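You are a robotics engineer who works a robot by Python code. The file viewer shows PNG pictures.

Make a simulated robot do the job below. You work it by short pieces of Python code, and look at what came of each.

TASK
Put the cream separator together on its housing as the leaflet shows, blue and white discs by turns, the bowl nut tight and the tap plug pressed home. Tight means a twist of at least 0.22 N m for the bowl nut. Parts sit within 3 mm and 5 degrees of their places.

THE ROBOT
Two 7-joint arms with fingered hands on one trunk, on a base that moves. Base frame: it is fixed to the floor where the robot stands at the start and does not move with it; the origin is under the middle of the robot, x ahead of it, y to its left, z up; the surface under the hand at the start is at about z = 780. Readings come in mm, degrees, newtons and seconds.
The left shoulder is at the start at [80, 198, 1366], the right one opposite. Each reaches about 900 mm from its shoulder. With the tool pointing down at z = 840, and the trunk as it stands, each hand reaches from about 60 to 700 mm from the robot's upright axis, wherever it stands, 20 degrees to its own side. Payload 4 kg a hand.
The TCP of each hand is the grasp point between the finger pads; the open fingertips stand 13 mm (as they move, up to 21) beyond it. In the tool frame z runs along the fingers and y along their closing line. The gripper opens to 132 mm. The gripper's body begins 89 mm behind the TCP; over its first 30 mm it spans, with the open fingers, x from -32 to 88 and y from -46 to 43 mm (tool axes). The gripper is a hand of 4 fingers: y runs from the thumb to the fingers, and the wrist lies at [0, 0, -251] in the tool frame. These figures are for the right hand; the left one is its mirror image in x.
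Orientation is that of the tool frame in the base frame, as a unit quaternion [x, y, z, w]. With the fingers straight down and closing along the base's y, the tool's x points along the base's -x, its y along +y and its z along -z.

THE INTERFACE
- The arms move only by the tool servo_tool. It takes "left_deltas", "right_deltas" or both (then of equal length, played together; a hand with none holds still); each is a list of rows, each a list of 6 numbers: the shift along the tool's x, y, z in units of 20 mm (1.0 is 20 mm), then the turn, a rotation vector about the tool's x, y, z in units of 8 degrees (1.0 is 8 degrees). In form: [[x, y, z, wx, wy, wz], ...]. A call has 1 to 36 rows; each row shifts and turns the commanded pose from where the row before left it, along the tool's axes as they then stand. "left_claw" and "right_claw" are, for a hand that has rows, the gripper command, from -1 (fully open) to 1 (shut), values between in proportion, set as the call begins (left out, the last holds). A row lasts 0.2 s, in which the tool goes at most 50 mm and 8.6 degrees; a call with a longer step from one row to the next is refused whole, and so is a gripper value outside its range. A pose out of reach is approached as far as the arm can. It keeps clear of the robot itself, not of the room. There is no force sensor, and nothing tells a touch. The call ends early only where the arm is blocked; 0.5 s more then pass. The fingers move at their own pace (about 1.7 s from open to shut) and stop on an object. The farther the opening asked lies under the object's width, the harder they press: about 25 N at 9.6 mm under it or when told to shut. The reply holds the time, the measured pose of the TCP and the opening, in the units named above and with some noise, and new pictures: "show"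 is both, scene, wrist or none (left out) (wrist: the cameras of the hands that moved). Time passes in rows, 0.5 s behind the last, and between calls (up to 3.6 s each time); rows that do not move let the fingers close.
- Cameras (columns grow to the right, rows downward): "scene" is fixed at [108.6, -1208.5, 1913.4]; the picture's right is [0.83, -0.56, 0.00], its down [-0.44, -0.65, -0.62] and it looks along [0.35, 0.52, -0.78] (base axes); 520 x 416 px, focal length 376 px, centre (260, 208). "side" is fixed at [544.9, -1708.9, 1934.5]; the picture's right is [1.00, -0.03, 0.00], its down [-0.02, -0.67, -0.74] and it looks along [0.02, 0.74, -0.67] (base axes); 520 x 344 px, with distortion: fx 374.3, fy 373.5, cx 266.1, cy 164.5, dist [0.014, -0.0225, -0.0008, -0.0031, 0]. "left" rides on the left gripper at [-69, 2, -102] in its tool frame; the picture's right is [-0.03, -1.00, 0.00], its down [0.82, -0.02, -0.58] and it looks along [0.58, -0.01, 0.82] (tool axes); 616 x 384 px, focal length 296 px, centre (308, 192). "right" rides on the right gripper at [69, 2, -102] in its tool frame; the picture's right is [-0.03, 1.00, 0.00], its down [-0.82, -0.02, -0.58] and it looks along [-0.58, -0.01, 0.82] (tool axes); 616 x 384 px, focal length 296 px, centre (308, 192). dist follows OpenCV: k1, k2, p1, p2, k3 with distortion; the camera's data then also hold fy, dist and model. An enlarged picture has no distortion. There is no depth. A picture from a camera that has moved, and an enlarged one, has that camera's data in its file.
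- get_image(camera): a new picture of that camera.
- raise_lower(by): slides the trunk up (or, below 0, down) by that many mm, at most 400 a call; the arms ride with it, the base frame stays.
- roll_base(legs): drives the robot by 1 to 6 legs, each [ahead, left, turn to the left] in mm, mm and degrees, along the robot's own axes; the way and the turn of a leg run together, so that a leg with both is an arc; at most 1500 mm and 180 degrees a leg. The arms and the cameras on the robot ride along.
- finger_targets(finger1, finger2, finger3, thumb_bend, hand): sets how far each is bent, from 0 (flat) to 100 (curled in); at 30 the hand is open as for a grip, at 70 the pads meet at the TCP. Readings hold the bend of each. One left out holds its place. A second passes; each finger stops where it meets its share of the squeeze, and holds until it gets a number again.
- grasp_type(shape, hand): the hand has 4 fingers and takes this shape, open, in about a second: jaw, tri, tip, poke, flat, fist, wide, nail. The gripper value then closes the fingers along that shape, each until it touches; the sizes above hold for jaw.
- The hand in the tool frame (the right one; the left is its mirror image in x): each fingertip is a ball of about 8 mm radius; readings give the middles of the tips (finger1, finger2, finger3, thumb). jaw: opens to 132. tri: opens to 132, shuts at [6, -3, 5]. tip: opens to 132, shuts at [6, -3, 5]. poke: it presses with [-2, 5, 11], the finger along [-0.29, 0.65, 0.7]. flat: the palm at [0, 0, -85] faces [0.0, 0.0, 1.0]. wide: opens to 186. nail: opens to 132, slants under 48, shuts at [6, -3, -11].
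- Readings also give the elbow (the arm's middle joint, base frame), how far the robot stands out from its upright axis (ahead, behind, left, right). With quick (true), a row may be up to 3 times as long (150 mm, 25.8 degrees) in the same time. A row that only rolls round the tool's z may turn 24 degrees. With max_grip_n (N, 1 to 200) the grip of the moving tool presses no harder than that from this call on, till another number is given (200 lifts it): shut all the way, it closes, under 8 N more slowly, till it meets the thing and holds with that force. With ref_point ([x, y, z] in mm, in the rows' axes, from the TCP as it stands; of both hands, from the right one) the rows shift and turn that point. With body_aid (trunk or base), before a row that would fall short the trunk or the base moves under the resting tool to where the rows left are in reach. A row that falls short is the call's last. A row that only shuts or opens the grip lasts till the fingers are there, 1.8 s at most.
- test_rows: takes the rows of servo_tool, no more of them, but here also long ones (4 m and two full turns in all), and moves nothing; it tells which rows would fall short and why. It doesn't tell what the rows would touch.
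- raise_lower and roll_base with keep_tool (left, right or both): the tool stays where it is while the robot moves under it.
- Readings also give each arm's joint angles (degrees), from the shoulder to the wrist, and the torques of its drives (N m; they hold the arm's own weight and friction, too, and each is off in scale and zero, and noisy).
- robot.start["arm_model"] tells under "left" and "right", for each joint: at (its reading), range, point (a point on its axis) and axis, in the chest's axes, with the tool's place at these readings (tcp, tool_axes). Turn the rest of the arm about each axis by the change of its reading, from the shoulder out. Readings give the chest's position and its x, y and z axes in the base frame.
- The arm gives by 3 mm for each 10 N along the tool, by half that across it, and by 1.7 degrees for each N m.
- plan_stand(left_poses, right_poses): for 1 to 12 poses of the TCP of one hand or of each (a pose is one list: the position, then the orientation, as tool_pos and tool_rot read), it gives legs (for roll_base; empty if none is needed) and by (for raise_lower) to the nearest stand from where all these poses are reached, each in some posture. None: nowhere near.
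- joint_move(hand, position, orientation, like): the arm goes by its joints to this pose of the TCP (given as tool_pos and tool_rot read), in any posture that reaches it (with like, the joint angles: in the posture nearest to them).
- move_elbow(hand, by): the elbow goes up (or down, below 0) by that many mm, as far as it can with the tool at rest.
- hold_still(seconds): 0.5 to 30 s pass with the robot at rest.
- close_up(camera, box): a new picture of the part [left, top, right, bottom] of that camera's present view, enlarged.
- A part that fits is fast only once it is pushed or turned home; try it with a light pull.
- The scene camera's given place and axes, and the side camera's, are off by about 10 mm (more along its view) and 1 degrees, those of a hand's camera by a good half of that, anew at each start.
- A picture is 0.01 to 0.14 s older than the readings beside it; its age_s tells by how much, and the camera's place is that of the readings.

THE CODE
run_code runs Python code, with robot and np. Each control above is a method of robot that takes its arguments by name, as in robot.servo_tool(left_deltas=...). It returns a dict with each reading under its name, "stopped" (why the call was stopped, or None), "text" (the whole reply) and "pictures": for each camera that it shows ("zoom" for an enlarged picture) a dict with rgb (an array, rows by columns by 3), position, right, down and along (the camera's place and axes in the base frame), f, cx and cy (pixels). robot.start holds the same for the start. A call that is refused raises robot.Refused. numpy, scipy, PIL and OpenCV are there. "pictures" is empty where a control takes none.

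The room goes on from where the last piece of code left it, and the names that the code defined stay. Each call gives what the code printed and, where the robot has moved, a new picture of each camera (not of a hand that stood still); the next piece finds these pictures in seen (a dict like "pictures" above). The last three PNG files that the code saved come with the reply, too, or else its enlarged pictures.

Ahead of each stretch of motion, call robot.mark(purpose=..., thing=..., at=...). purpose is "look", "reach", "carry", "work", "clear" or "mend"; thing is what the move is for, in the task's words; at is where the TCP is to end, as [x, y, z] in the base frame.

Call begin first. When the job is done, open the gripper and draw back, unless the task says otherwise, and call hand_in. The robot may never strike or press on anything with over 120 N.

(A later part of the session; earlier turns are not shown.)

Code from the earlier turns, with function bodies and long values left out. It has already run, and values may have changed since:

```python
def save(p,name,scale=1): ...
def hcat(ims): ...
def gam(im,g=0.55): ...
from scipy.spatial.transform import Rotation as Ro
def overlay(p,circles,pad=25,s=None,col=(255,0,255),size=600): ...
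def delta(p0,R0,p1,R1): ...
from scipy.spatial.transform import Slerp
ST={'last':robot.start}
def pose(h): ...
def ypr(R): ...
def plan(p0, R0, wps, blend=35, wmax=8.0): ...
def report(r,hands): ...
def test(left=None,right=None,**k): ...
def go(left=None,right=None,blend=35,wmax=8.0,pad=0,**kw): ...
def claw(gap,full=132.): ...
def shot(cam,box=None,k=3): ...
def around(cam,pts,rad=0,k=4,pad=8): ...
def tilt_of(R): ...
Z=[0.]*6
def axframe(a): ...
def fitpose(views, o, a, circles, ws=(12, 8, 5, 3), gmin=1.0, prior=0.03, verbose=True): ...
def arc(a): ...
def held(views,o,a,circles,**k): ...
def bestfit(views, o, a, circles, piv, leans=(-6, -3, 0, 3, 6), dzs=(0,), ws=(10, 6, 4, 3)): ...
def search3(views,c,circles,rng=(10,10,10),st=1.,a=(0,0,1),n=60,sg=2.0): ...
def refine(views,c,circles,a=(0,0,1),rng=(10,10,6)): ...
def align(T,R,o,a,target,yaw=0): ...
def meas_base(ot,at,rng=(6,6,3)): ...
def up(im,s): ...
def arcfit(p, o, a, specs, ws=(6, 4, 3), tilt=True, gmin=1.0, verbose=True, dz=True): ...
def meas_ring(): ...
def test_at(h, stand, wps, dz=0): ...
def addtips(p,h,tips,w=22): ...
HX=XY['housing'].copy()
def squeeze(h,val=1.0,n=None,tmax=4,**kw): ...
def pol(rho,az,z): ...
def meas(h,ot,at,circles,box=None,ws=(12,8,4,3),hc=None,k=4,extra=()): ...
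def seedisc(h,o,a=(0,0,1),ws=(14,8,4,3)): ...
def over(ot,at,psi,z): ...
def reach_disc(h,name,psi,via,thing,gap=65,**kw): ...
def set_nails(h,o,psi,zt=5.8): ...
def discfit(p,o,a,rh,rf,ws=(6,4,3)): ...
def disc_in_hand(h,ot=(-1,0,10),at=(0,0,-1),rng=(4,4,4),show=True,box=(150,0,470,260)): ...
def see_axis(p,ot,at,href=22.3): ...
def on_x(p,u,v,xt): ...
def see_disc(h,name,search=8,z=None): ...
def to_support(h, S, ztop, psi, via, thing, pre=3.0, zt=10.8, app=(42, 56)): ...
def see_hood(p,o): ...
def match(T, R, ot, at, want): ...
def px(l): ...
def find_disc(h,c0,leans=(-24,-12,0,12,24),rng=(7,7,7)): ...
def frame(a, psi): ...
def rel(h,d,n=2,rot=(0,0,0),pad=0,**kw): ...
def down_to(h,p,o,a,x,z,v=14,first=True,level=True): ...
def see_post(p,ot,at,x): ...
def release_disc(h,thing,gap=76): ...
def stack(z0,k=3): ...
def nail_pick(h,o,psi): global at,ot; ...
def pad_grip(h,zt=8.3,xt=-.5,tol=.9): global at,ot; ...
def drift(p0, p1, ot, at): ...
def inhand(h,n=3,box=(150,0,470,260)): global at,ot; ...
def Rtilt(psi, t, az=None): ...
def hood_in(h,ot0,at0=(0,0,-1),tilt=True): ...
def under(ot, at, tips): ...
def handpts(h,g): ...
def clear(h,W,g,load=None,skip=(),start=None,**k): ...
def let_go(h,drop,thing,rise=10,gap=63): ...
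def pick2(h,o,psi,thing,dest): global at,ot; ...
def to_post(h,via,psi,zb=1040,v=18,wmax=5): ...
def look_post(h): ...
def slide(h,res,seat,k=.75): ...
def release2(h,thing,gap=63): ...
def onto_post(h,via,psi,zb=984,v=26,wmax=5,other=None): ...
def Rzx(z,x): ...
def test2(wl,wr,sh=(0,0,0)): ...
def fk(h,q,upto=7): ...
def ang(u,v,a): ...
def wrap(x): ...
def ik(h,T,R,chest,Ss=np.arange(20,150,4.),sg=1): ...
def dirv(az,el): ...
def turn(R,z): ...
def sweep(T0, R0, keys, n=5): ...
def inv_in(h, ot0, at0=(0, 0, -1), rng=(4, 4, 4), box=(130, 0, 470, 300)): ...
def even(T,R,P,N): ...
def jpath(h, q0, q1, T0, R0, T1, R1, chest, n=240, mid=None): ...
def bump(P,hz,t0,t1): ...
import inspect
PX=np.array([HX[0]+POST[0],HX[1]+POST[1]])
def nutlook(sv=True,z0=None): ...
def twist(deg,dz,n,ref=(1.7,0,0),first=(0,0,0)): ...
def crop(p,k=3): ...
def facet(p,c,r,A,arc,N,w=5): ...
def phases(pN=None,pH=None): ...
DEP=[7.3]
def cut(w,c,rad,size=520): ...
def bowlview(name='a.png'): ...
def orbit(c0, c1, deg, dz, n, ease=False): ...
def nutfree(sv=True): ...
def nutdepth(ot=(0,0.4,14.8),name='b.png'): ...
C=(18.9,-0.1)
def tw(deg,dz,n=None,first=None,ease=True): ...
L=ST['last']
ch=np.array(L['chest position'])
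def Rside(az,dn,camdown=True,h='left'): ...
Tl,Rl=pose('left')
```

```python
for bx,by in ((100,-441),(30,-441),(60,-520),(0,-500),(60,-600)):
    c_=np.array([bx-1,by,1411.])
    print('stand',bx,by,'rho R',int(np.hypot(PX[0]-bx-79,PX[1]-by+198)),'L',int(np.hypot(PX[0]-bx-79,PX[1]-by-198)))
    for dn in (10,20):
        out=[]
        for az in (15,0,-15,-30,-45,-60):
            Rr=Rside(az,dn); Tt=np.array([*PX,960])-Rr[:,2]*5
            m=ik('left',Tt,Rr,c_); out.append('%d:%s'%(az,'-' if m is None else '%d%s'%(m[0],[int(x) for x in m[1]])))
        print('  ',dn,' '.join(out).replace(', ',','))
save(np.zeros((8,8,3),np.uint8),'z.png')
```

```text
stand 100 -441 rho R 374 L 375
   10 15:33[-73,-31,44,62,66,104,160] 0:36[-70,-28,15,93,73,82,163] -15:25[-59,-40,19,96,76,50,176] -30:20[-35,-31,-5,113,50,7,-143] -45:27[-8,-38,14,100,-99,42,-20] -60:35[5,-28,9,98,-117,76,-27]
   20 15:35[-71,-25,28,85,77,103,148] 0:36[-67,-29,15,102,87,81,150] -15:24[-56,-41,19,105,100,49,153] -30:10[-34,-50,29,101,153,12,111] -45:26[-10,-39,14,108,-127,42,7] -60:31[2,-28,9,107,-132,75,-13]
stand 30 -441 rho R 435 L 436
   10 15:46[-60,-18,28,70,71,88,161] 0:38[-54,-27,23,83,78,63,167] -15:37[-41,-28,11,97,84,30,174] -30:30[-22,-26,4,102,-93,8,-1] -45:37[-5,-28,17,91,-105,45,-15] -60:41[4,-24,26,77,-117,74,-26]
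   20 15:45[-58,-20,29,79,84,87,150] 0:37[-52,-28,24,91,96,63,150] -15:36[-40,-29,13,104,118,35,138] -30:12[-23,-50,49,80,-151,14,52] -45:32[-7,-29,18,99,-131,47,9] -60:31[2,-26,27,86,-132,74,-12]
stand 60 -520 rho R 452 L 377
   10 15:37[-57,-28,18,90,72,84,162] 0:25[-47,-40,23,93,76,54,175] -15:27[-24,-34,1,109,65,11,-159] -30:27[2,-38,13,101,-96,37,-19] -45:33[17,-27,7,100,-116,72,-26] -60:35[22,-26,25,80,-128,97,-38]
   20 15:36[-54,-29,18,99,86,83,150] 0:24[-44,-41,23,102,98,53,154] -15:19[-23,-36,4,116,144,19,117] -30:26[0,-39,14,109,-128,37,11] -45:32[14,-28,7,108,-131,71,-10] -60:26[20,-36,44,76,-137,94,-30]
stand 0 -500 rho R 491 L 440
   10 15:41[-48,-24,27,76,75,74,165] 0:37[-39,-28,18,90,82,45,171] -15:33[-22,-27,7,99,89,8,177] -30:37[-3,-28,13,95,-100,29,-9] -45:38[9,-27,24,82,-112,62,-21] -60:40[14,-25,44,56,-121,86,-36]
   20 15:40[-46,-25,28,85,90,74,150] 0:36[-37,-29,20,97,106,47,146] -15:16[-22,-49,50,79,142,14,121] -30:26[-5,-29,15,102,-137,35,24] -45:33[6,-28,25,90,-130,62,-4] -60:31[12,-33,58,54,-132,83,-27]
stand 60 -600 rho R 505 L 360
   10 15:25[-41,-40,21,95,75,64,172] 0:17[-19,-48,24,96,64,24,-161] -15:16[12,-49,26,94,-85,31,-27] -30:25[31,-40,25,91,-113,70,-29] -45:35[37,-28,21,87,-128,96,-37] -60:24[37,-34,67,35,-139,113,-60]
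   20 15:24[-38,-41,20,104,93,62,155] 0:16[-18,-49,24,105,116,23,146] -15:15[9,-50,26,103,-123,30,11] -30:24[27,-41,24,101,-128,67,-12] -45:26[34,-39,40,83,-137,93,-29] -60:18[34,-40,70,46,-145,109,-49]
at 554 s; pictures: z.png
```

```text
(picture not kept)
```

```python
def test_st(h,stand,W,dz=0):
    b=np.array(ST['last']['robot x, y, heading'][:2]); sh=np.r_[b-np.array(stand),-dz]
    p,R=pose(h); rows=plan(p,R,[(np.array(w[0],float)+sh,*w[1:]) for w in W])
    if len(rows)>36:
        P=[p];Rr=[R]
        for x in rows:
            P.append(P[-1]+Rr[-1]@(np.array(x[:3])*20)); Rr.append(Rr[-1]@Ro.from_rotvec(np.radians(np.array(x[3:])*8)).as_matrix())
        ix=np.round(np.linspace(0,len(rows),37)).astype(int); n=len(rows); rows=[[float(v) for v in delta(P[i],Rr[i],P[j],Rr[j])] for i,j in zip(ix[:-1],ix[1:])]
    else: n=len(rows)
    t=robot.test_rows(**{h+'_deltas':rows})['text']; return '%d rows: '%n+'; '.join(l for l in t.split('\n') if 'fingertips at' not in l)[:230]
for st in ((40,-441),(40,-500),(80,-480)):
  for az,dn,cd in ((0,8,False),(-10,8,False),(10,8,False),(0,15,True),(10,15,True)):
    Rs=Rside(az,dn,cd); Tg=np.array([*PX,960.5])-Rs[:,2]*5
    Rm=Slerp([0,1],Ro.from_matrix([Rl,Rs]))(.6).as_matrix()
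    W=[(np.array([400,-330+(st[1]+441)/2,1000.]),Rm,40,60),(Tg-Rs[:,2]*85,Rs,30),(Tg,Rs,20)]
    print(st,az,dn,cd,test_st('left',st,W))
save(np.zeros((8,8,3),np.uint8),'z.png')
```

```text
(40, -441) 0 8 False 21 rows: left hand would fall short: row 8, 9, 10, 11, 12, 13, 14, 15, 16, 17 (row 8: the arm would meet the other arm; short by 15.0 mm and 8.0 degrees; the last pose is in reach with the trunk moved by -400.0 mm; with body_aid the robot 
(40, -441) -10 8 False 22 rows: left hand would fall short: row 9, 10, 11, 12, 13, 14, 15, 16, 17, 18, 20, 21, 22 (row 9: the arm would meet the other arm; short by 14.0 mm and 8.0 degrees; the last pose is in reach with the trunk moved by -400.0 mm; with body_a
(40, -441) 10 8 False 20 rows: left hand would fall short: row 7, 8, 9, 10, 11, 12, 13, 14, 15, 16 (row 7: the arm would meet the other arm; short by 10.0 mm and 5.0 degrees; the last pose is in reach with the trunk moved by -450.0 mm; with body_aid the robot l
(40, -441) 0 15 True 19 rows: left hand would fall short: row 7, 8, 9, 10, 11, 12, 13, 14, 15, 18 (row 7: joint 5 at its end (1 is at the shoulder); short by 4.0 mm and 2.0 degrees; the last pose is in reach with the trunk moved by -400.0 mm; with body_aid the
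(40, -441) 10 15 True 20 rows: left hand would fall short: row 13, 14, 15, 16, 17, 18, 19, 20 (row 13: the arm would meet the other arm; short by 22.0 mm and 8.0 degrees; the last pose is in reach with the trunk moved by -450.0 mm; with body_aid the robot looks
(40, -500) 0 8 False 21 rows: left hand would fall short: row 9, 10, 11, 12, 13, 14, 15, 16, 17, 18, 19, 20, 21 (row 9: the arm would meet the other arm; short by 11.0 mm and 8.0 degrees; another posture of the arm reaches the last pose; with body_aid the robo
(40, -500) -10 8 False 22 rows: every row is in reach
(40, -500) 10 8 False 20 rows: left hand would fall short: row 8, 9, 10, 11, 12, 13, 14, 15, 16 (row 8: the arm would meet the other arm; short by 12.0 mm and 8.0 degrees; the last pose is in reach with the trunk moved by -400.0 mm; with body_aid the robot look
(40, -500) 0 15 True 19 rows: left hand would fall short: row 7, 8, 9, 10, 11, 12, 13, 14, 15, 18, 19 (row 7: the arm would meet the robot's body; short by 9.0 mm and 5.0 degrees; the last pose is in reach with the trunk moved by -350.0 mm; with body_aid the r
(40, -500) 10 15 True 20 rows: left hand would fall short: row 8, 9, 10, 11, 12, 13, 14, 15, 20 (row 8: joint 4, 5 at its end (1 is at the shoulder); short by 6.0 mm and 4.0 degrees; the last pose is in reach with the trunk moved by -400.0 mm; with body_aid the
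(80, -480) 0 8 False 21 rows: left hand would fall short: row 8, 9, 10, 11, 12, 13, 14, 15, 16, 17, 19, 20, 21 (row 8: the arm would meet the other arm; short by 8.0 mm and 4.0 degrees; another posture of the arm reaches the last pose; with body_aid the robot 
(80, -480) -10 8 False 22 rows: every row is in reach
(80, -480) 10 8 False 20 rows: left hand would fall short: row 7, 8, 9, 10, 11, 12, 13, 14, 15, 16 (row 7: the arm would meet the other arm; short by 11.0 mm and 5.0 degrees; the last pose is in reach with the trunk moved by -400.0 mm; with body_aid the robot l
(80, -480) 0 15 True 19 rows: left hand would fall short: row 6, 7, 8, 9, 10, 11, 12, 13, 14, 15, 16 (row 6: the arm would meet the robot's body; short by 8.0 mm and 3.0 degrees; the last pose is in reach with the trunk moved by -350.0 mm; with body_aid the ro
(80, -480) 10 15 True 20 rows: left hand would fall short: row 8, 9, 10, 11, 12 (row 8: joint 4, 5 at its end (1 is at the shoulder); short by 12.0 mm and 6.0 degrees; the last pose is in reach with the trunk moved by -450.0 mm; with body_aid the robot looks fo
at 554 s; pictures: scene, side, z.png
```

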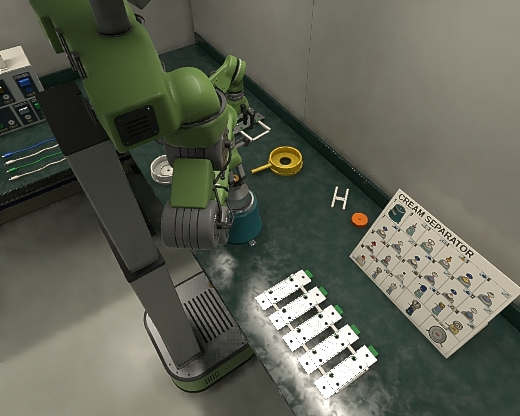

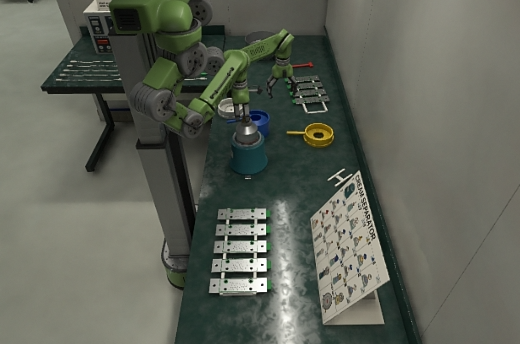

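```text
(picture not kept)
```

```python
def test_both(stand,W):
    b=np.array(ST['last']['robot x, y, heading'][:2]); sh=np.r_[b-np.array(stand),0]
    p,R=pose('left'); rows=plan(p,R,[(np.array(w[0],float)+sh,*w[1:]) for w in W])
    pr,Rr_=pose('right'); d=Rr_.T@sh/4/20; rr=[[*map(float,d),0,0,0]]*4
    t=robot.test_rows(left_deltas=[Z]*4+rows,right_deltas=rr+[Z]*len(rows))['text']; return '%d rows: '%len(rows)+'; '.join(l for l in t.split('\n') if 'fingertips at' not in l)[:200]
for st in ((50,-480),(20,-480)):
  for az,dn,cd in ((0,6,False),(-10,6,False),(-20,6,False),(0,12,True),(-10,12,True)):
    Rs=Rside(az,dn,cd); Tg=np.array([*PX,960.5])-Rs[:,2]*5
    Rm=Slerp([0,1],Ro.from_matrix([Rl,Rs]))(.6).as_matrix()
    W=[(np.array([405,-345,990.]),Rm,40,60),(Tg-Rs[:,2]*85,Rs,30),(Tg,Rs,20)]
    print(st,az,dn,cd,test_both(st,W))
save(np.zeros((8,8,3),np.uint8),'z.png')
```

```text
(50, -480) 0 6 False 21 rows: every row is in reach
(50, -480) -10 6 False 22 rows: every row is in reach
(50, -480) -20 6 False 23 rows: every row is in reach
(50, -480) 0 12 True 19 rows: left hand would fall short: row 11, 12, 13, 14, 15, 16, 17, 18, 19, 21, 22, 23 (row 11: joint 5 at its end (1 is at the shoulder); short by 13.0 mm and 7.0 degrees; the last pose is in reach with the 
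(50, -480) -10 12 True 19 rows: left hand would fall short: row 11, 12, 13, 14, 15, 16, 17, 18, 19, 20, 22, 23 (row 11: joint 5 at its end (1 is at the shoulder); short by 12.0 mm and 7.0 degrees; another posture of the arm reaches 
(20, -480) 0 6 False 21 rows: every row is in reach
(20, -480) -10 6 False 22 rows: every row is in reach
(20, -480) -20 6 False 23 rows: every row is in reach
(20, -480) 0 12 True 19 rows: left hand would fall short: row 11, 12, 13, 14, 15, 16, 17, 18, 19, 20, 21, 22, 23 (row 11: joint 5 at its end (1 is at the shoulder); short by 10.0 mm and 6.0 degrees; the last pose is in reach with 
(20, -480) -10 12 True 19 rows: left hand would fall short: row 11, 12, 13, 14, 15, 16, 17, 18, 19, 20, 21, 22, 23 (row 11: joint 5 at its end (1 is at the shoulder); short by 12.0 mm and 7.0 degrees; another posture of the arm reac
at 554 s; pictures: scene, side, z.png
```

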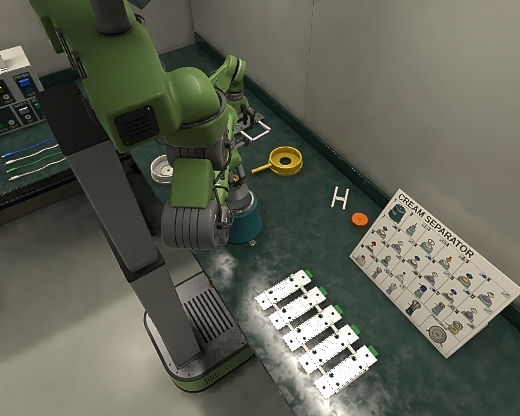

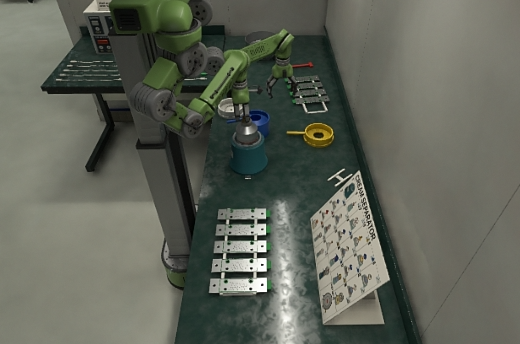

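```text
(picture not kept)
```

```python
robot.mark(purpose='reach',thing='hood (to steady the bowl)',at=[492.5,-440.3,961])
r=robot.servo_tool(right_deltas=[Z,[0,0,-0.1,0,0,0],Z],right_claw=claw(56)); report(r,['right'])
r=robot.roll_base(legs=[[-195,-38,0]],keep_tool='right'); report(r,['right','left']); print(r['robot x, y, heading'],r['chest position'])
on,oh=nutfree(); dep,pN=nutdepth(on)
```

```text
right t 555.5 pos [ 477.97 -442.75 1037.59] yaw/tx/ty [-171.92, -0.08, -0.01] read [478.4, -443.2, 1037.4] gap 56.8 q [-52, -58, 83, 92, 110, 159, -116] cz 1411.4
right t 560.3 pos [ 479.08 -441.67 1035.6 ] yaw/tx/ty [-171.98, -0.18, 0.1] read [481.4, -442.0, 1037.4] gap 56.8 q [-34, -13, 75, 52, 118, 151, -127] cz 1409.6
left t 560.3 pos [ 467.65 -235.42 1001.1 ] yaw/tx/ty [100.1, -0.4, 0.26] read [466.8, -234.1, 1000.1] gap 90.9 q [8, -39, 84, 65, 125, 141, -52] cz 1409.6
[47.4, -478.4, -0.5] [52.6, -474.8, 1409.6]
  nut in tool [17.54  0.5  13.4 ] neck in tool [16.79  0.39 18.38]
  post top lies 6.65 under nut top -> nut over neck 4.4 score 54.2 nut in tool [17.69  0.52 13.06] post phase [0.03, 20.0, 5.5]
at 560 s; pictures: scene, right, left, side, a.png, b.png
```

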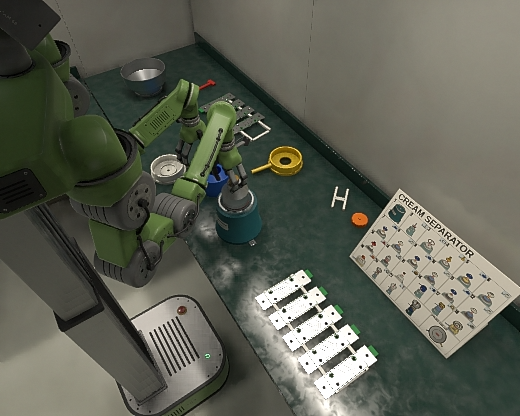

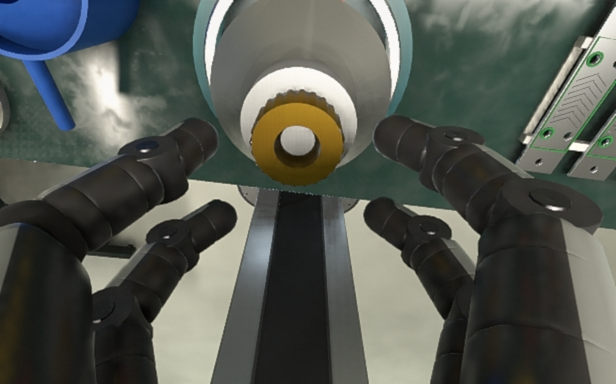

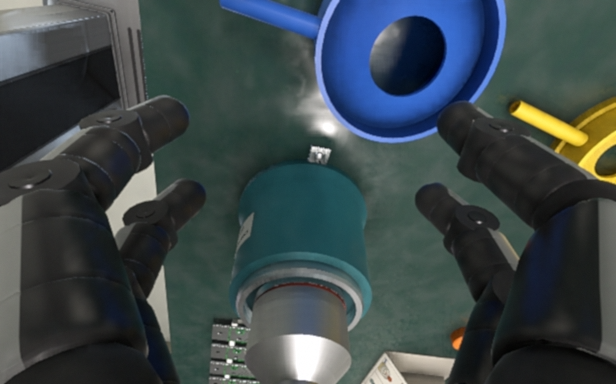

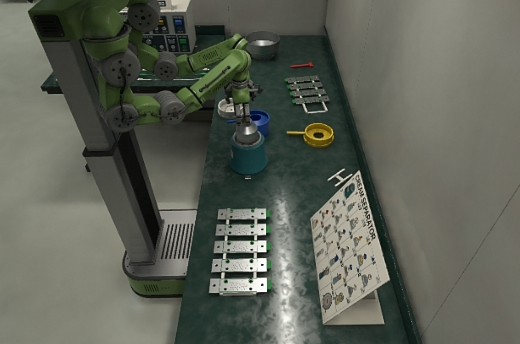

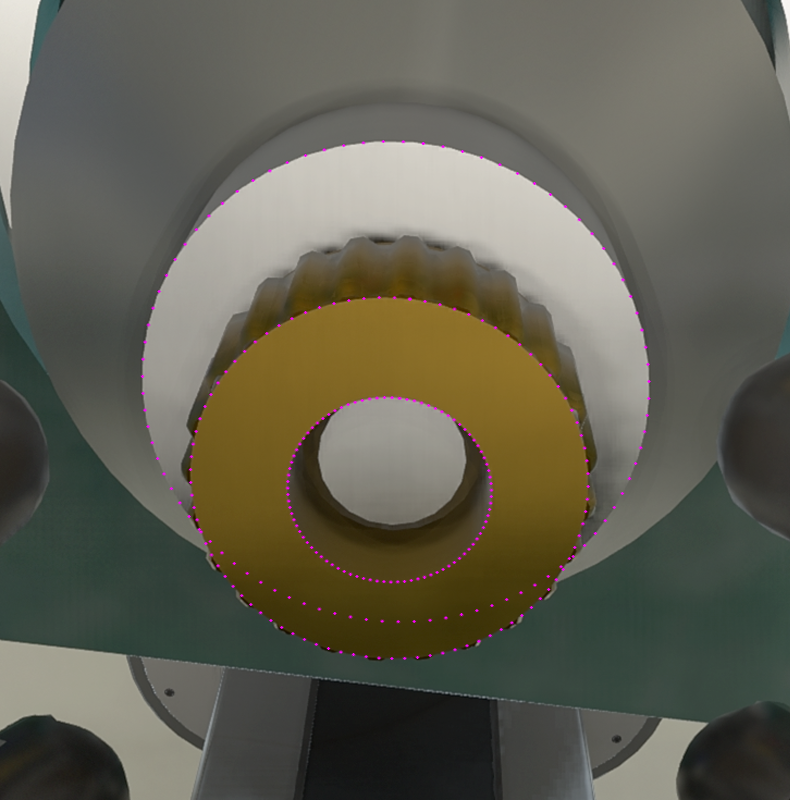

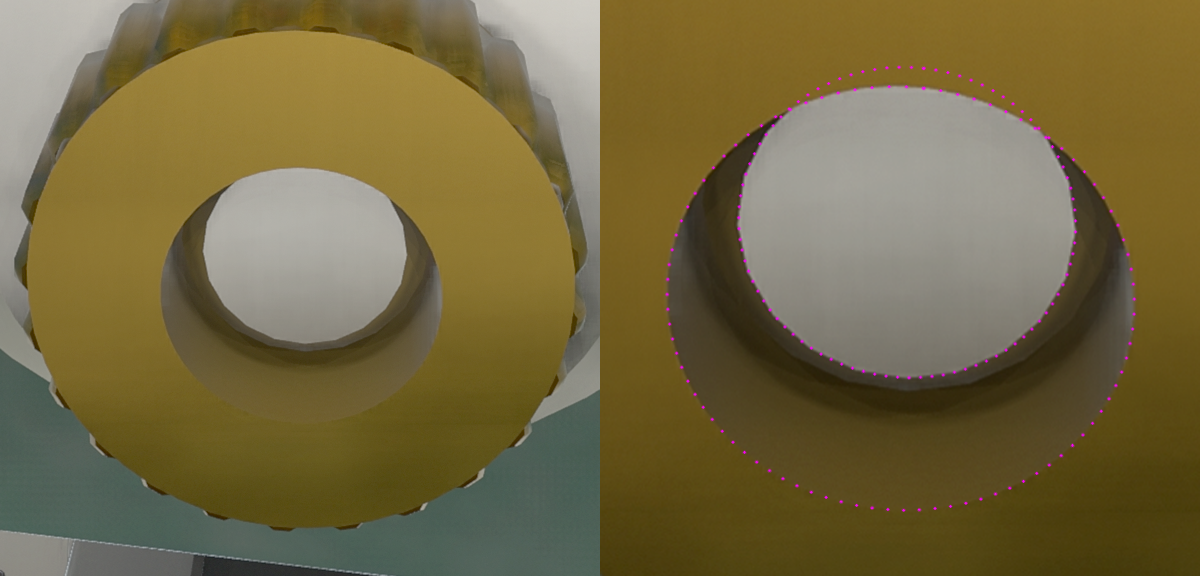

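```python
BLUEV=[shot('left',[200,0,520,200],4),around('side',[(534,-212,780),(534,-212,867),(390,-240,850)],70,5),around('scene',[(534,-212,780),(534,-212,867)],70,5)]
TANKV2=[around('scene',[(592,630,780),(592,630,930)],120,6),around('side',[(592,630,780),(592,630,930)],120,6)]
Tl,Rl=pose('left')
Rs=Rside(-8,6,False); Tg=np.array([*PX,961.5])-Rs[:,2]*7
Rm=Slerp([0,1],Ro.from_matrix([Rl,Rs]))(.6).as_matrix()
W=[(np.array([400,-335,990.]),Rm,40,60),(Tg-Rs[:,2]*80,Rs,30)]
ok=test(left=W+[(Tg,Rs,20)])
p_,R_=pose('left'); rows=plan(p_,R_,W); P=p_.copy(); Rr=R_.copy()
for x in rows:
    P=P+Rr@(np.array(x[:3])*20); Rr=Rr@Ro.from_rotvec(np.radians(np.array(x[3:])*8)).as_matrix()
    pts=np.array([[sx*28,sy*82,z] for sx in(-1,1) for sy in(-1,1) for z in (13,-40)]+[[x_,sy*46,-89] for x_ in(-88,32) for sy in(-1,1)])@Rr.T+P
    d=np.hypot(*(pts[:,:2]-PX).T); print(np.round(P).astype(int),int(d.min()),int(pts[d.argmin(),2]),int(pts[:,2].min()),end=' | ')
save(BLUEV[0],'a.png')
```

```text
22 rows: every row is in reach
[ 465 -239 1001] 174 1089 984 | [ 459 -248 1000] 156 1089 977 | [ 453 -258  999] 137 1087 968 | [ 446 -268  997] 122 1084 960 | [ 439 -278  996] 106 1046 953 | [ 432 -288  995] 89 1045 947 | [ 426 -298  994] 77 1041 941 | [ 420 -308  993] 71 997 937 | [ 415 -319  991] 60 995 934 | [ 412 -329  990] 54 992 932 | [ 408 -340  988] 54 988 930 | [ 406 -355  985] 49 1028 930 | [ 405 -370  983] 49 1024 930 | [ 406 -384  980] 58 1019 931 | [ 408 -399  977] 72 1013 933 | [ 410 -413  974] 89 1006 936 | [ 411 -424  972] 102 999 939 | [ 412 -429  971] 108 997 941 |
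at 560 s; pictures: scene, side, a.png
```

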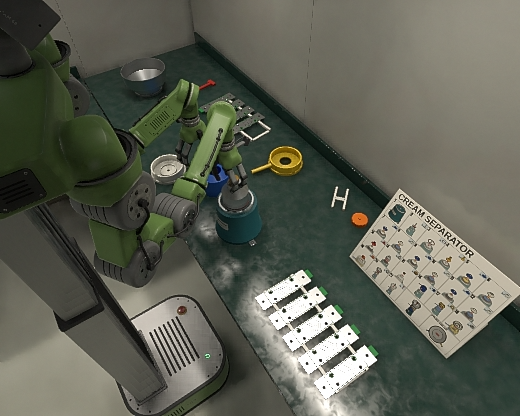

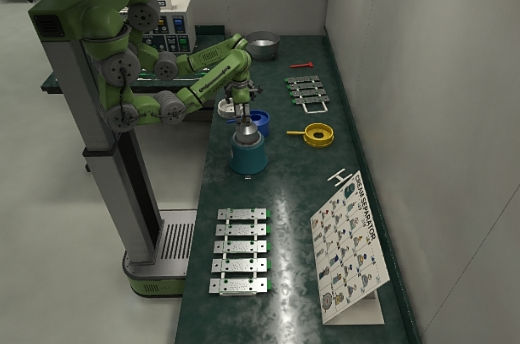

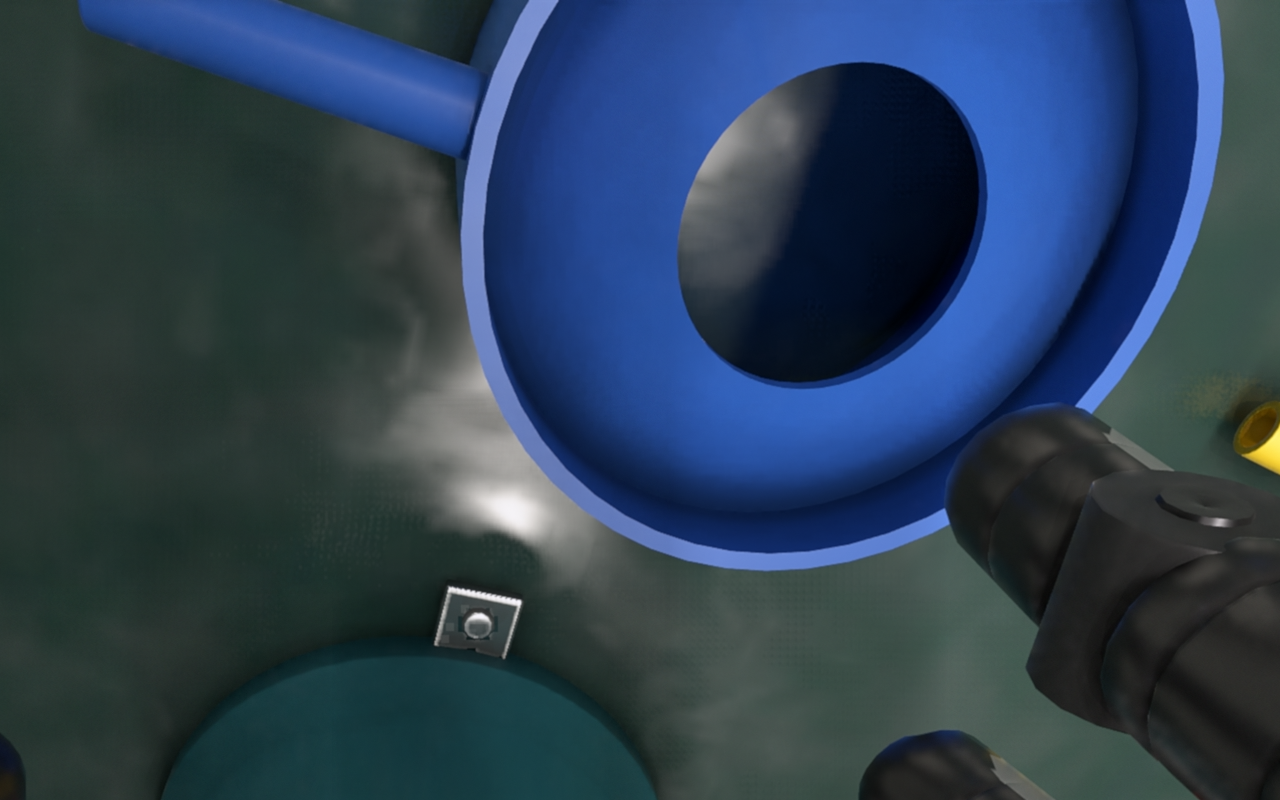

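```python
def mind(h,W,half=82):
    p_,R_=pose(h); rows=plan(p_,R_,W); P=p_.copy(); Rr=R_.copy(); out=[]
    for x in rows:
        P=P+Rr@(np.array(x[:3])*20); Rr=Rr@Ro.from_rotvec(np.radians(np.array(x[3:])*8)).as_matrix()
        pts=np.array([[sx*28,sy*half,z] for sx in(-1,1) for sy in(-1,1) for z in (13,-40)]+[[x_*(1 if h=='left' else -1),sy*46,-89] for x_ in(-88,32) for sy in(-1,1)])@Rr.T+P
        d=np.hypot(*(pts[:,:2]-PX).T); out.append((int(d.min()),int(pts[d.argmin(),2])))
    return min(out)
Rm=Slerp([0,1],Ro.from_matrix([Rl,Rs]))(.55).as_matrix()
W=[(np.array([362,-290,990.]),Rm,40,50),(np.array([368,-400,975.]),Slerp([0,1],Ro.from_matrix([Rl,Rs]))(.92).as_matrix(),35,30),(Tg-Rs[:,2]*80,Rs,25)]
m=mind('left',W); print(m); ok=test(left=W+[(Tg,Rs,20)])
if ok and m[0]>=78:
    r=go(left=W,left_claw=claw(122),max_grip_n=25)
    p=shot('left',[130,0,490,384],3); T,R=p['tool']
    oh,ah=arcfit(p,np.array([*PX,933.3]),np.array([0,0,1.]),[(23.7,84.4,'near'),(45.8,46.1,'near'),(45.8,0,'near')],ws=(14,8,5,3),tilt=False,gmin=.5)
    print('hood wall mid in tool',R.T@(oh+[0,0,28]-T)); save(overlay(p,ST['geo'],pad=200,size=900),'a.png')
```

```text
(94, 1021)
22 rows: every row is in reach
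left t 564.6 pos [ 411.48 -429.44  970.13] yaw/tx/ty [-9.04, 79.81, -8.07] read [412.1, -427.9, 969.4] gap 121.8 q [-74, -53, 32, 92, 66, 78, -5] cz 1396.3
  origin [ 497.94 -442.32  935.29] lean [-0.8   0.22] n 157 med 0.59
hood wall mid in tool [-2.61 -0.54 87.64]
at 565 s; pictures: scene, left, side, a.png
```

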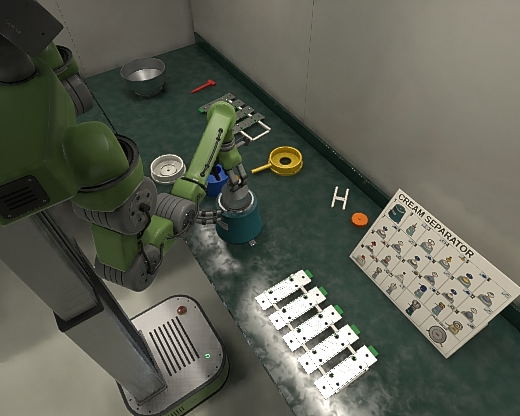

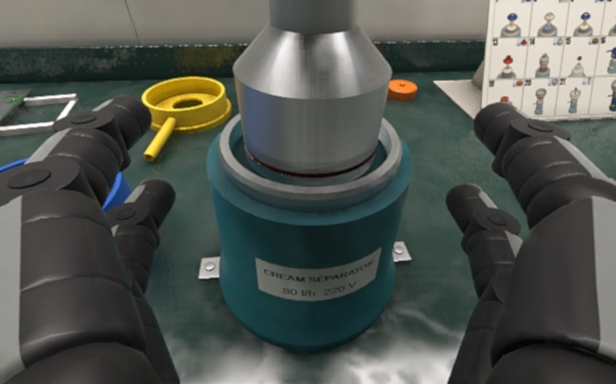

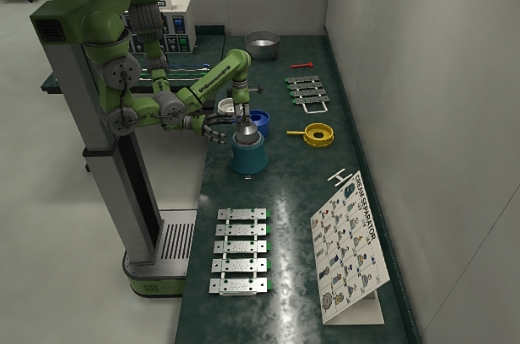

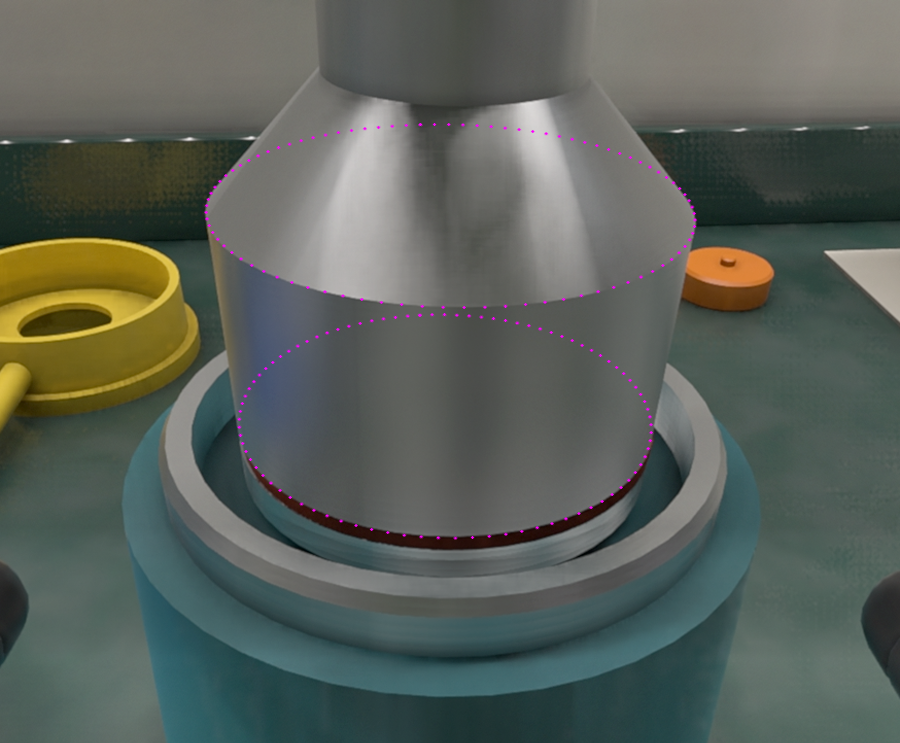

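```python
T,R=pose('left')
r=go(left=[(T+R@np.array([-3,-0.5,81.2]),R,22)],left_claw=claw(108))
r=squeeze('left',claw(62))
r=robot.servo_tool(left_deltas=[Z,Z]); print(r['left_finger_gap'],r['left_fingertips'],r['left_joint torques'])
T,R=pose('left')
robot.mark(purpose='work',thing='bowl nut',at=[497.5,-441.1,1034])
r=rel('left',R.T@np.array([0,0,-2.5]),n=2); report(r,['left']); print(r['left_joint torques'],r['left_fingertips'])
on,oh=nutfree(False); dep,pN=nutdepth(on)
v=around('side',[(HX[0]-60,HX[1],1120),(HX[0],HX[1],920)],90,5); w=around('scene',[(HX[0]-60,HX[1],1120),(HX[0],HX[1],920)],90,5)
save(hcat([up(gam(v['rgb'],.7),2),up(gam(w['rgb'],.7),2)]),'a.png')
```

```text
left t 566.7 pos [ 490.93 -442.47  965.25] yaw/tx/ty [-8.37, 79.85, -7.99] read [491.3, -441.7, 965.8] gap 108.6 q [-48, -44, 33, 85, 68, 48, 5] cz 1403.8
  t 568.0 gap 81.0 [[-17.7, 47.3, 5.3], [17.9, 49.4, 5.4], [18.6, -49.2, 3.9], [-18.8, -47.8, 5.8]]
left t 568.0 pos [ 492.07 -440.26  965.88] yaw/tx/ty [-8.41, 79.99, -7.87] read [491.3, -440.8, 965.9] gap 81.0 q [-48, -44, 33, 85, 68, 48, 5] cz 1403.9
80.0 [[-17.7, 47.3, 5.3], [17.9, 49.4, 5.4], [18.6, -49.2, 3.9], [-18.8, -47.8, 5.8]] [-1.41, 0.65, 4.25, 7.5, -0.59, -0.63, 0.32]
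left t 569.2 pos [ 492.01 -440.33  965.86] yaw/tx/ty [-8.38, 80.04, -7.89] read [491.3, -440.9, 965.8] gap 80.0 q [-48, -44, 33, 85, 68, 48, 5] cz 1403.9
[-1.01, -0.6, 3.31, 6.52, -0.06, -0.63, 0.35] [[-17.7, 47.3, 5.3], [17.9, 49.4, 5.4], [18.6, -49.2, 3.9], [-18.8, -47.8, 5.8]]
  nut in tool [17.74  0.87 13.54] neck in tool [17.01  1.29 18.48]
  post top lies 6.7 under nut top -> nut over neck 4.45 score 52.1 nut in tool [17.85  0.88 13.29] post phase [0.029, 20.0, 5.0]
at 569 s; pictures: scene, left, side, b.png, a.png
```

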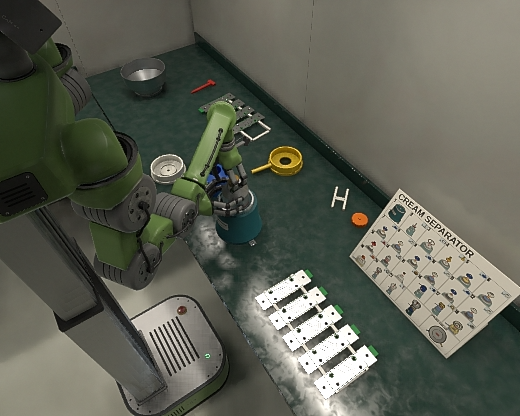

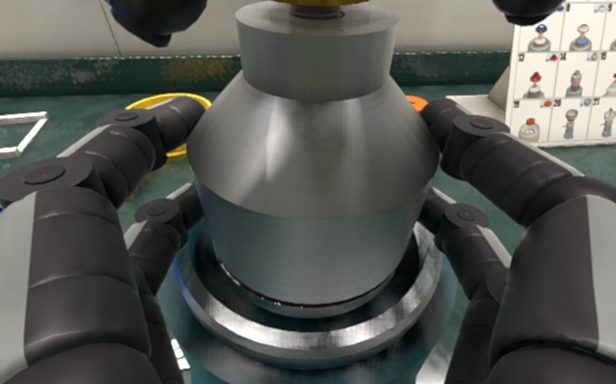

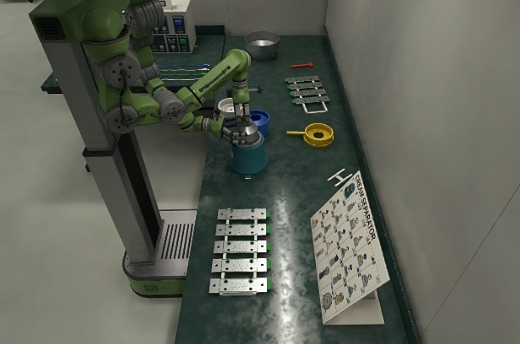

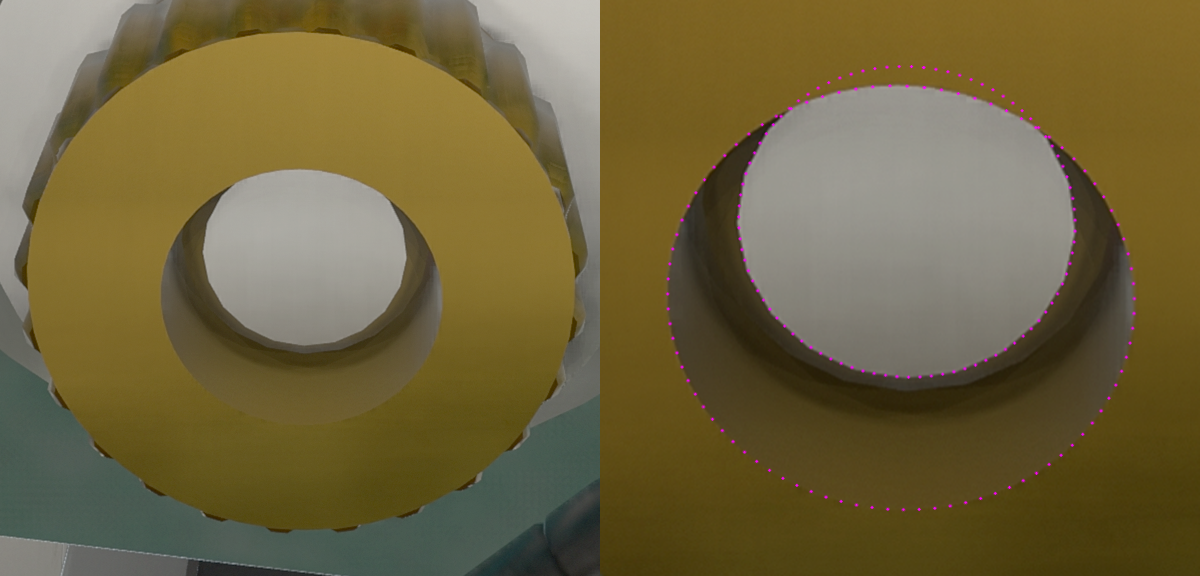

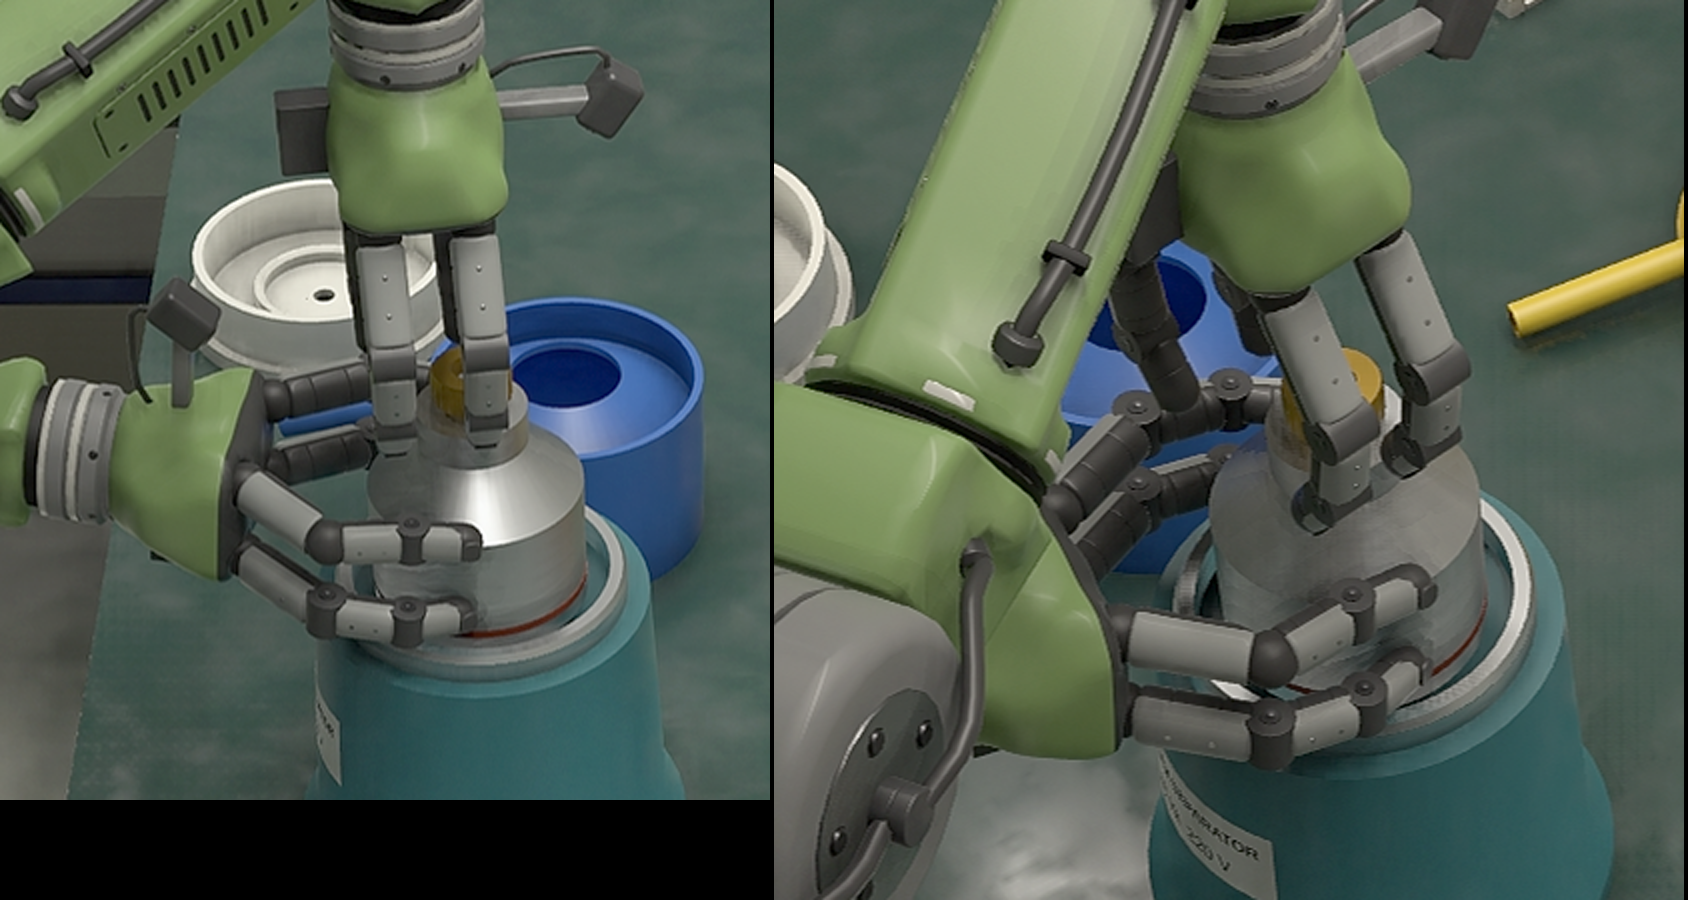

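```python
T,R=pose('left'); dl=R.T@np.array([0,0,-2.0])/20
r=robot.servo_tool(left_deltas=[[*map(float,dl),0,0,0]]+[Z]*7,right_deltas=[[-0.04,0.04,0,0,0,0]]+[Z]*7,right_claw=1.0); report(r,['left','right']); print(r['left_joint torques'],r['right_fingertips'],r['right_joint torques'],r["right joints allow a turn about the tool's z of"])
C=(18.7,0.1)
print(robot.test_rows(right_deltas=orbit(C,C,290,2,36))['text'][:300])
r=tw(99,1.0)
dep,pN=nutdepth((18.7,0.1,13.0))
def gapview(name='a.png'):
    p=shot('left',[215,0,415,70],6); save(gam(p['rgb'],.7),name); return p
pg=gapview()
```

```text
left t 571.3 pos [ 484.48 -441.88  970.58] yaw/tx/ty [-6.98, 80.7, -7.74] read [483.9, -441.0, 970.9] gap 56.7 q [-49, -44, 32, 85, 67, 49, 5] cz 1403.8
right t 571.3 pos [ 474.89 -441.92 1038.93] yaw/tx/ty [-172.0, 0.05, 0.06] read [473.8, -443.4, 1039.9] gap 12.9 q [-34, -14, 79, 49, 118, 150, -126] cz 1403.8
[-0.73, 0.09, 1.49, -1.75, 2.78, -1.33, 0.15] [[18.3, 20.8, 4.9], [-18.9, 8.6, 5.0], [-17.8, -9.3, 5.1], [17.3, -16.7, 4.8]] [0.83, 10.42, 12.34, 6.89, -0.23, -0.6, 0.09] [310.0, -50.0]
every row is in reach
right fingertips at the last pose, as now bent (base frame): [[517.0, -446.0, 1029.0], [497.0, -479.0, 1028.0], [482.0, -475.0, 1029.0], [481.0, -438.0, 1029.0]]
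right t 574.5 pos [ 494.55 -417.47 1037.13] yaw/tx/ty [89.97, 0.18, 0.02] read [495.7, -416.5, 1037.7] gap 10.5 q [-35, -4, 67, 51, 118, 151, -28] cz 1407.4
  torques [2.46, 6.88, 10.46, 5.1, -1.48, 0.45, 0.34] tips [[17.9, 18.3, 5.3], [-17.2, 5.0, 4.1], [-18.5, -5.2, 4.4], [18.2, -15.0, 5.0]] [210.0, -160.0]
  post top lies 3.8 under nut top -> nut over neck 1.55 score -0.6 nut in tool [20.05 -0.2  13.  ] post phase [0.021, 20.0, 7.6]
at 574 s; pictures: scene, right, left, side, b.png, a.png
```

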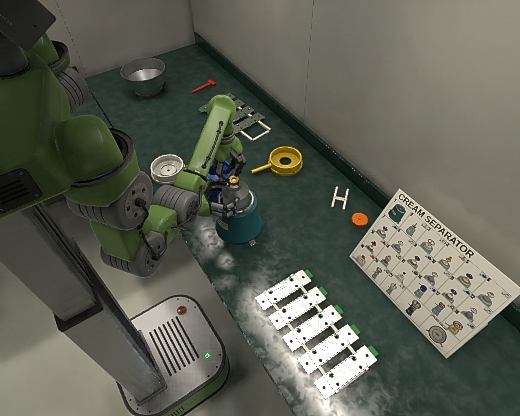

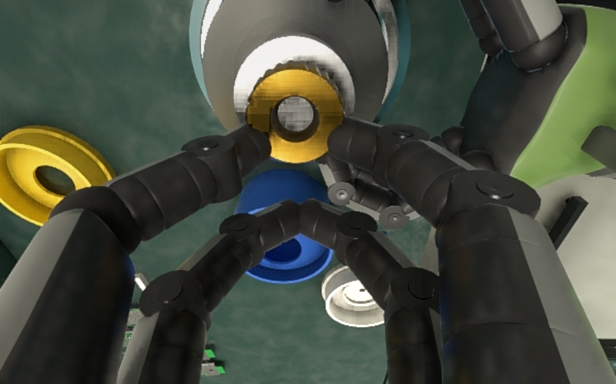

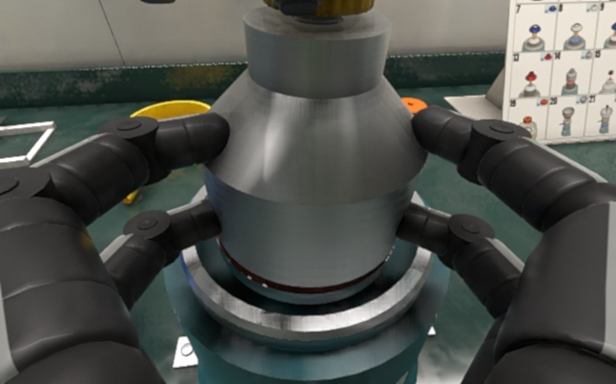

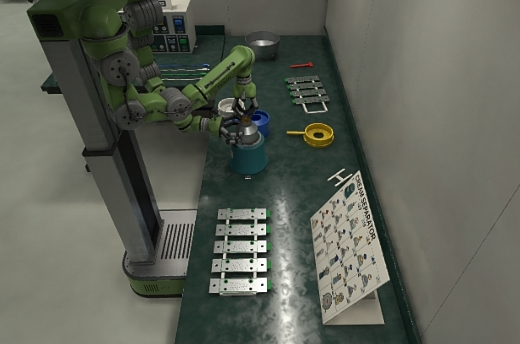

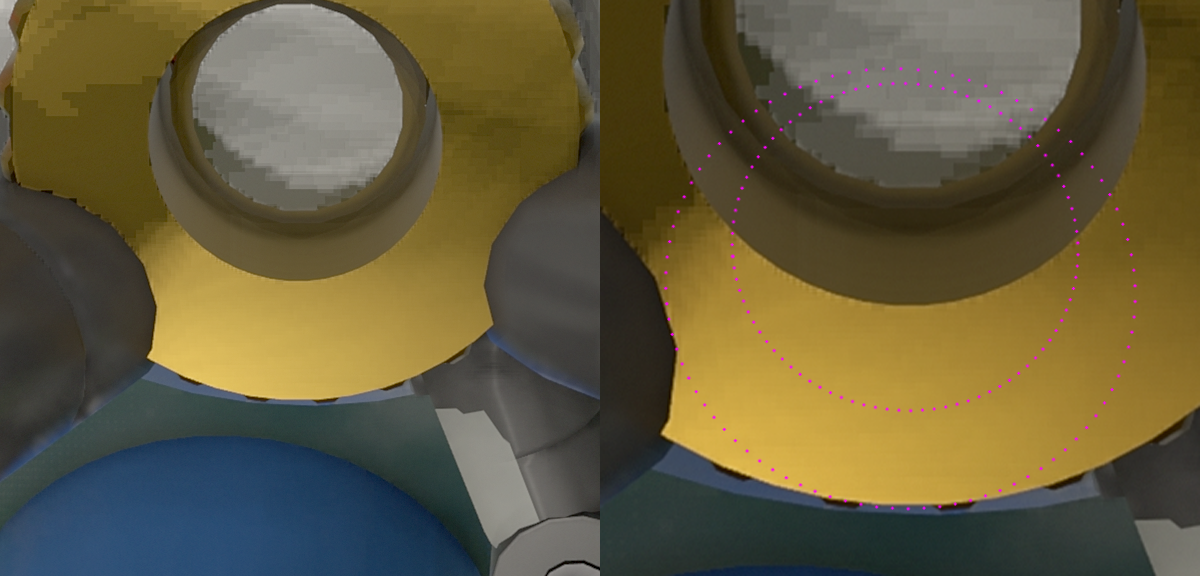

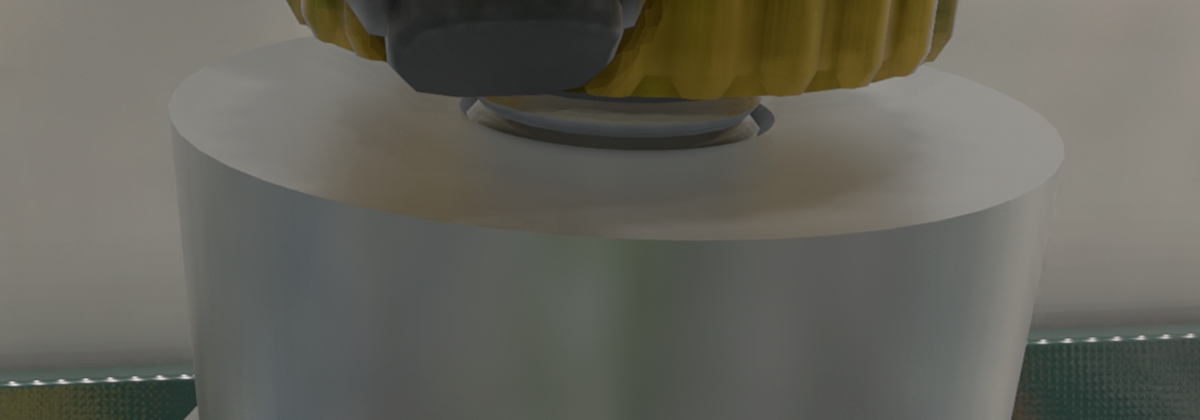

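```python
robot.mark(purpose='mend',thing='hood (to steady the bowl)',at=[494,-441,962])
T,R=pose('left'); dl=R.T@np.array([0,0,0.7])/20
r=robot.servo_tool(left_deltas=[[*map(float,dl),0,0,0]]+[Z]*3,right_deltas=[Z]*4,right_claw=claw(46),left_claw=claw(100)); report(r,['left','right']); print(r['left_joint torques'],r['left_fingertips'],r['right_joint torques'],r['robot x, y, heading'],r['chest position'])
DEP[0]=6.3
on,oh=nutfree(False); dep,pN=nutdepth(on)
def hoodL(name='a.png'):
    p=shot('left',[130,0,490,384],3); T,R=p['tool']
    oh,ah=arcfit(p,np.array([*PX,934.3]),np.array([0,0,1.]),[(23.7,84.4,'near'),(45.8,46.1,'near'),(45.8,0,'near')],ws=(20,14,8,5,3),tilt=False,gmin=.5)
    print('hood wall mid in tool',R.T@(oh+[0,0,23]-T)); save(overlay(p,ST['geo'],pad=200,size=900),name); return R.T@(oh+[0,0,23]-T)
hm=hoodL()
v=around('side',[(HX[0]-40,HX[1],1040),(HX[0],HX[1],920)],70,6); save(up(gam(v['rgb'],.7),2),'c.png')
```

```text
left t 577.4 pos [ 491.63 -442.36  962.86] yaw/tx/ty [-7.98, 80.0, -8.04] read [490.7, -441.6, 959.8] gap 100.1 q [-48, -42, 30, 85, 66, 48, 7] cz 1408.7
right t 577.4 pos [ 498.18 -422.89 1034.56] yaw/tx/ty [89.14, -0.14, -0.03] read [498.3, -422.8, 1036.4] gap 46.0 q [-35, -4, 67, 51, 117, 151, -28] cz 1408.7
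[0.51, 0.32, 4.76, 9.94, -1.01, 0.32, 0.18] [[-17.6, 57.6, 4.9], [17.5, 58.2, 5.2], [18.1, -57.7, 5.2], [-18.8, -58.4, 4.3]] [-1.04, 11.88, 13.64, 7.39, 0.04, 0.2, 0.08] [47.5, -478.4, -0.5] [51.1, -476.7, 1408.7]
  nut in tool [17.79  0.29 12.93] neck in tool [18.08  0.56 17.25]
  post top lies 8.35 under nut top -> nut over neck 6.1 score 44.5 nut in tool [17.8   0.29 12.93] post phase [0.011, 20.0, 3.8]
  origin [ 497.68 -441.83  936.96] lean [-0.77  0.04] n 178 med 0.3
hood wall mid in tool [2.27 1.38 6.18]
at 577 s; pictures: scene, right, left, side, b.png, a.png, c.png
```

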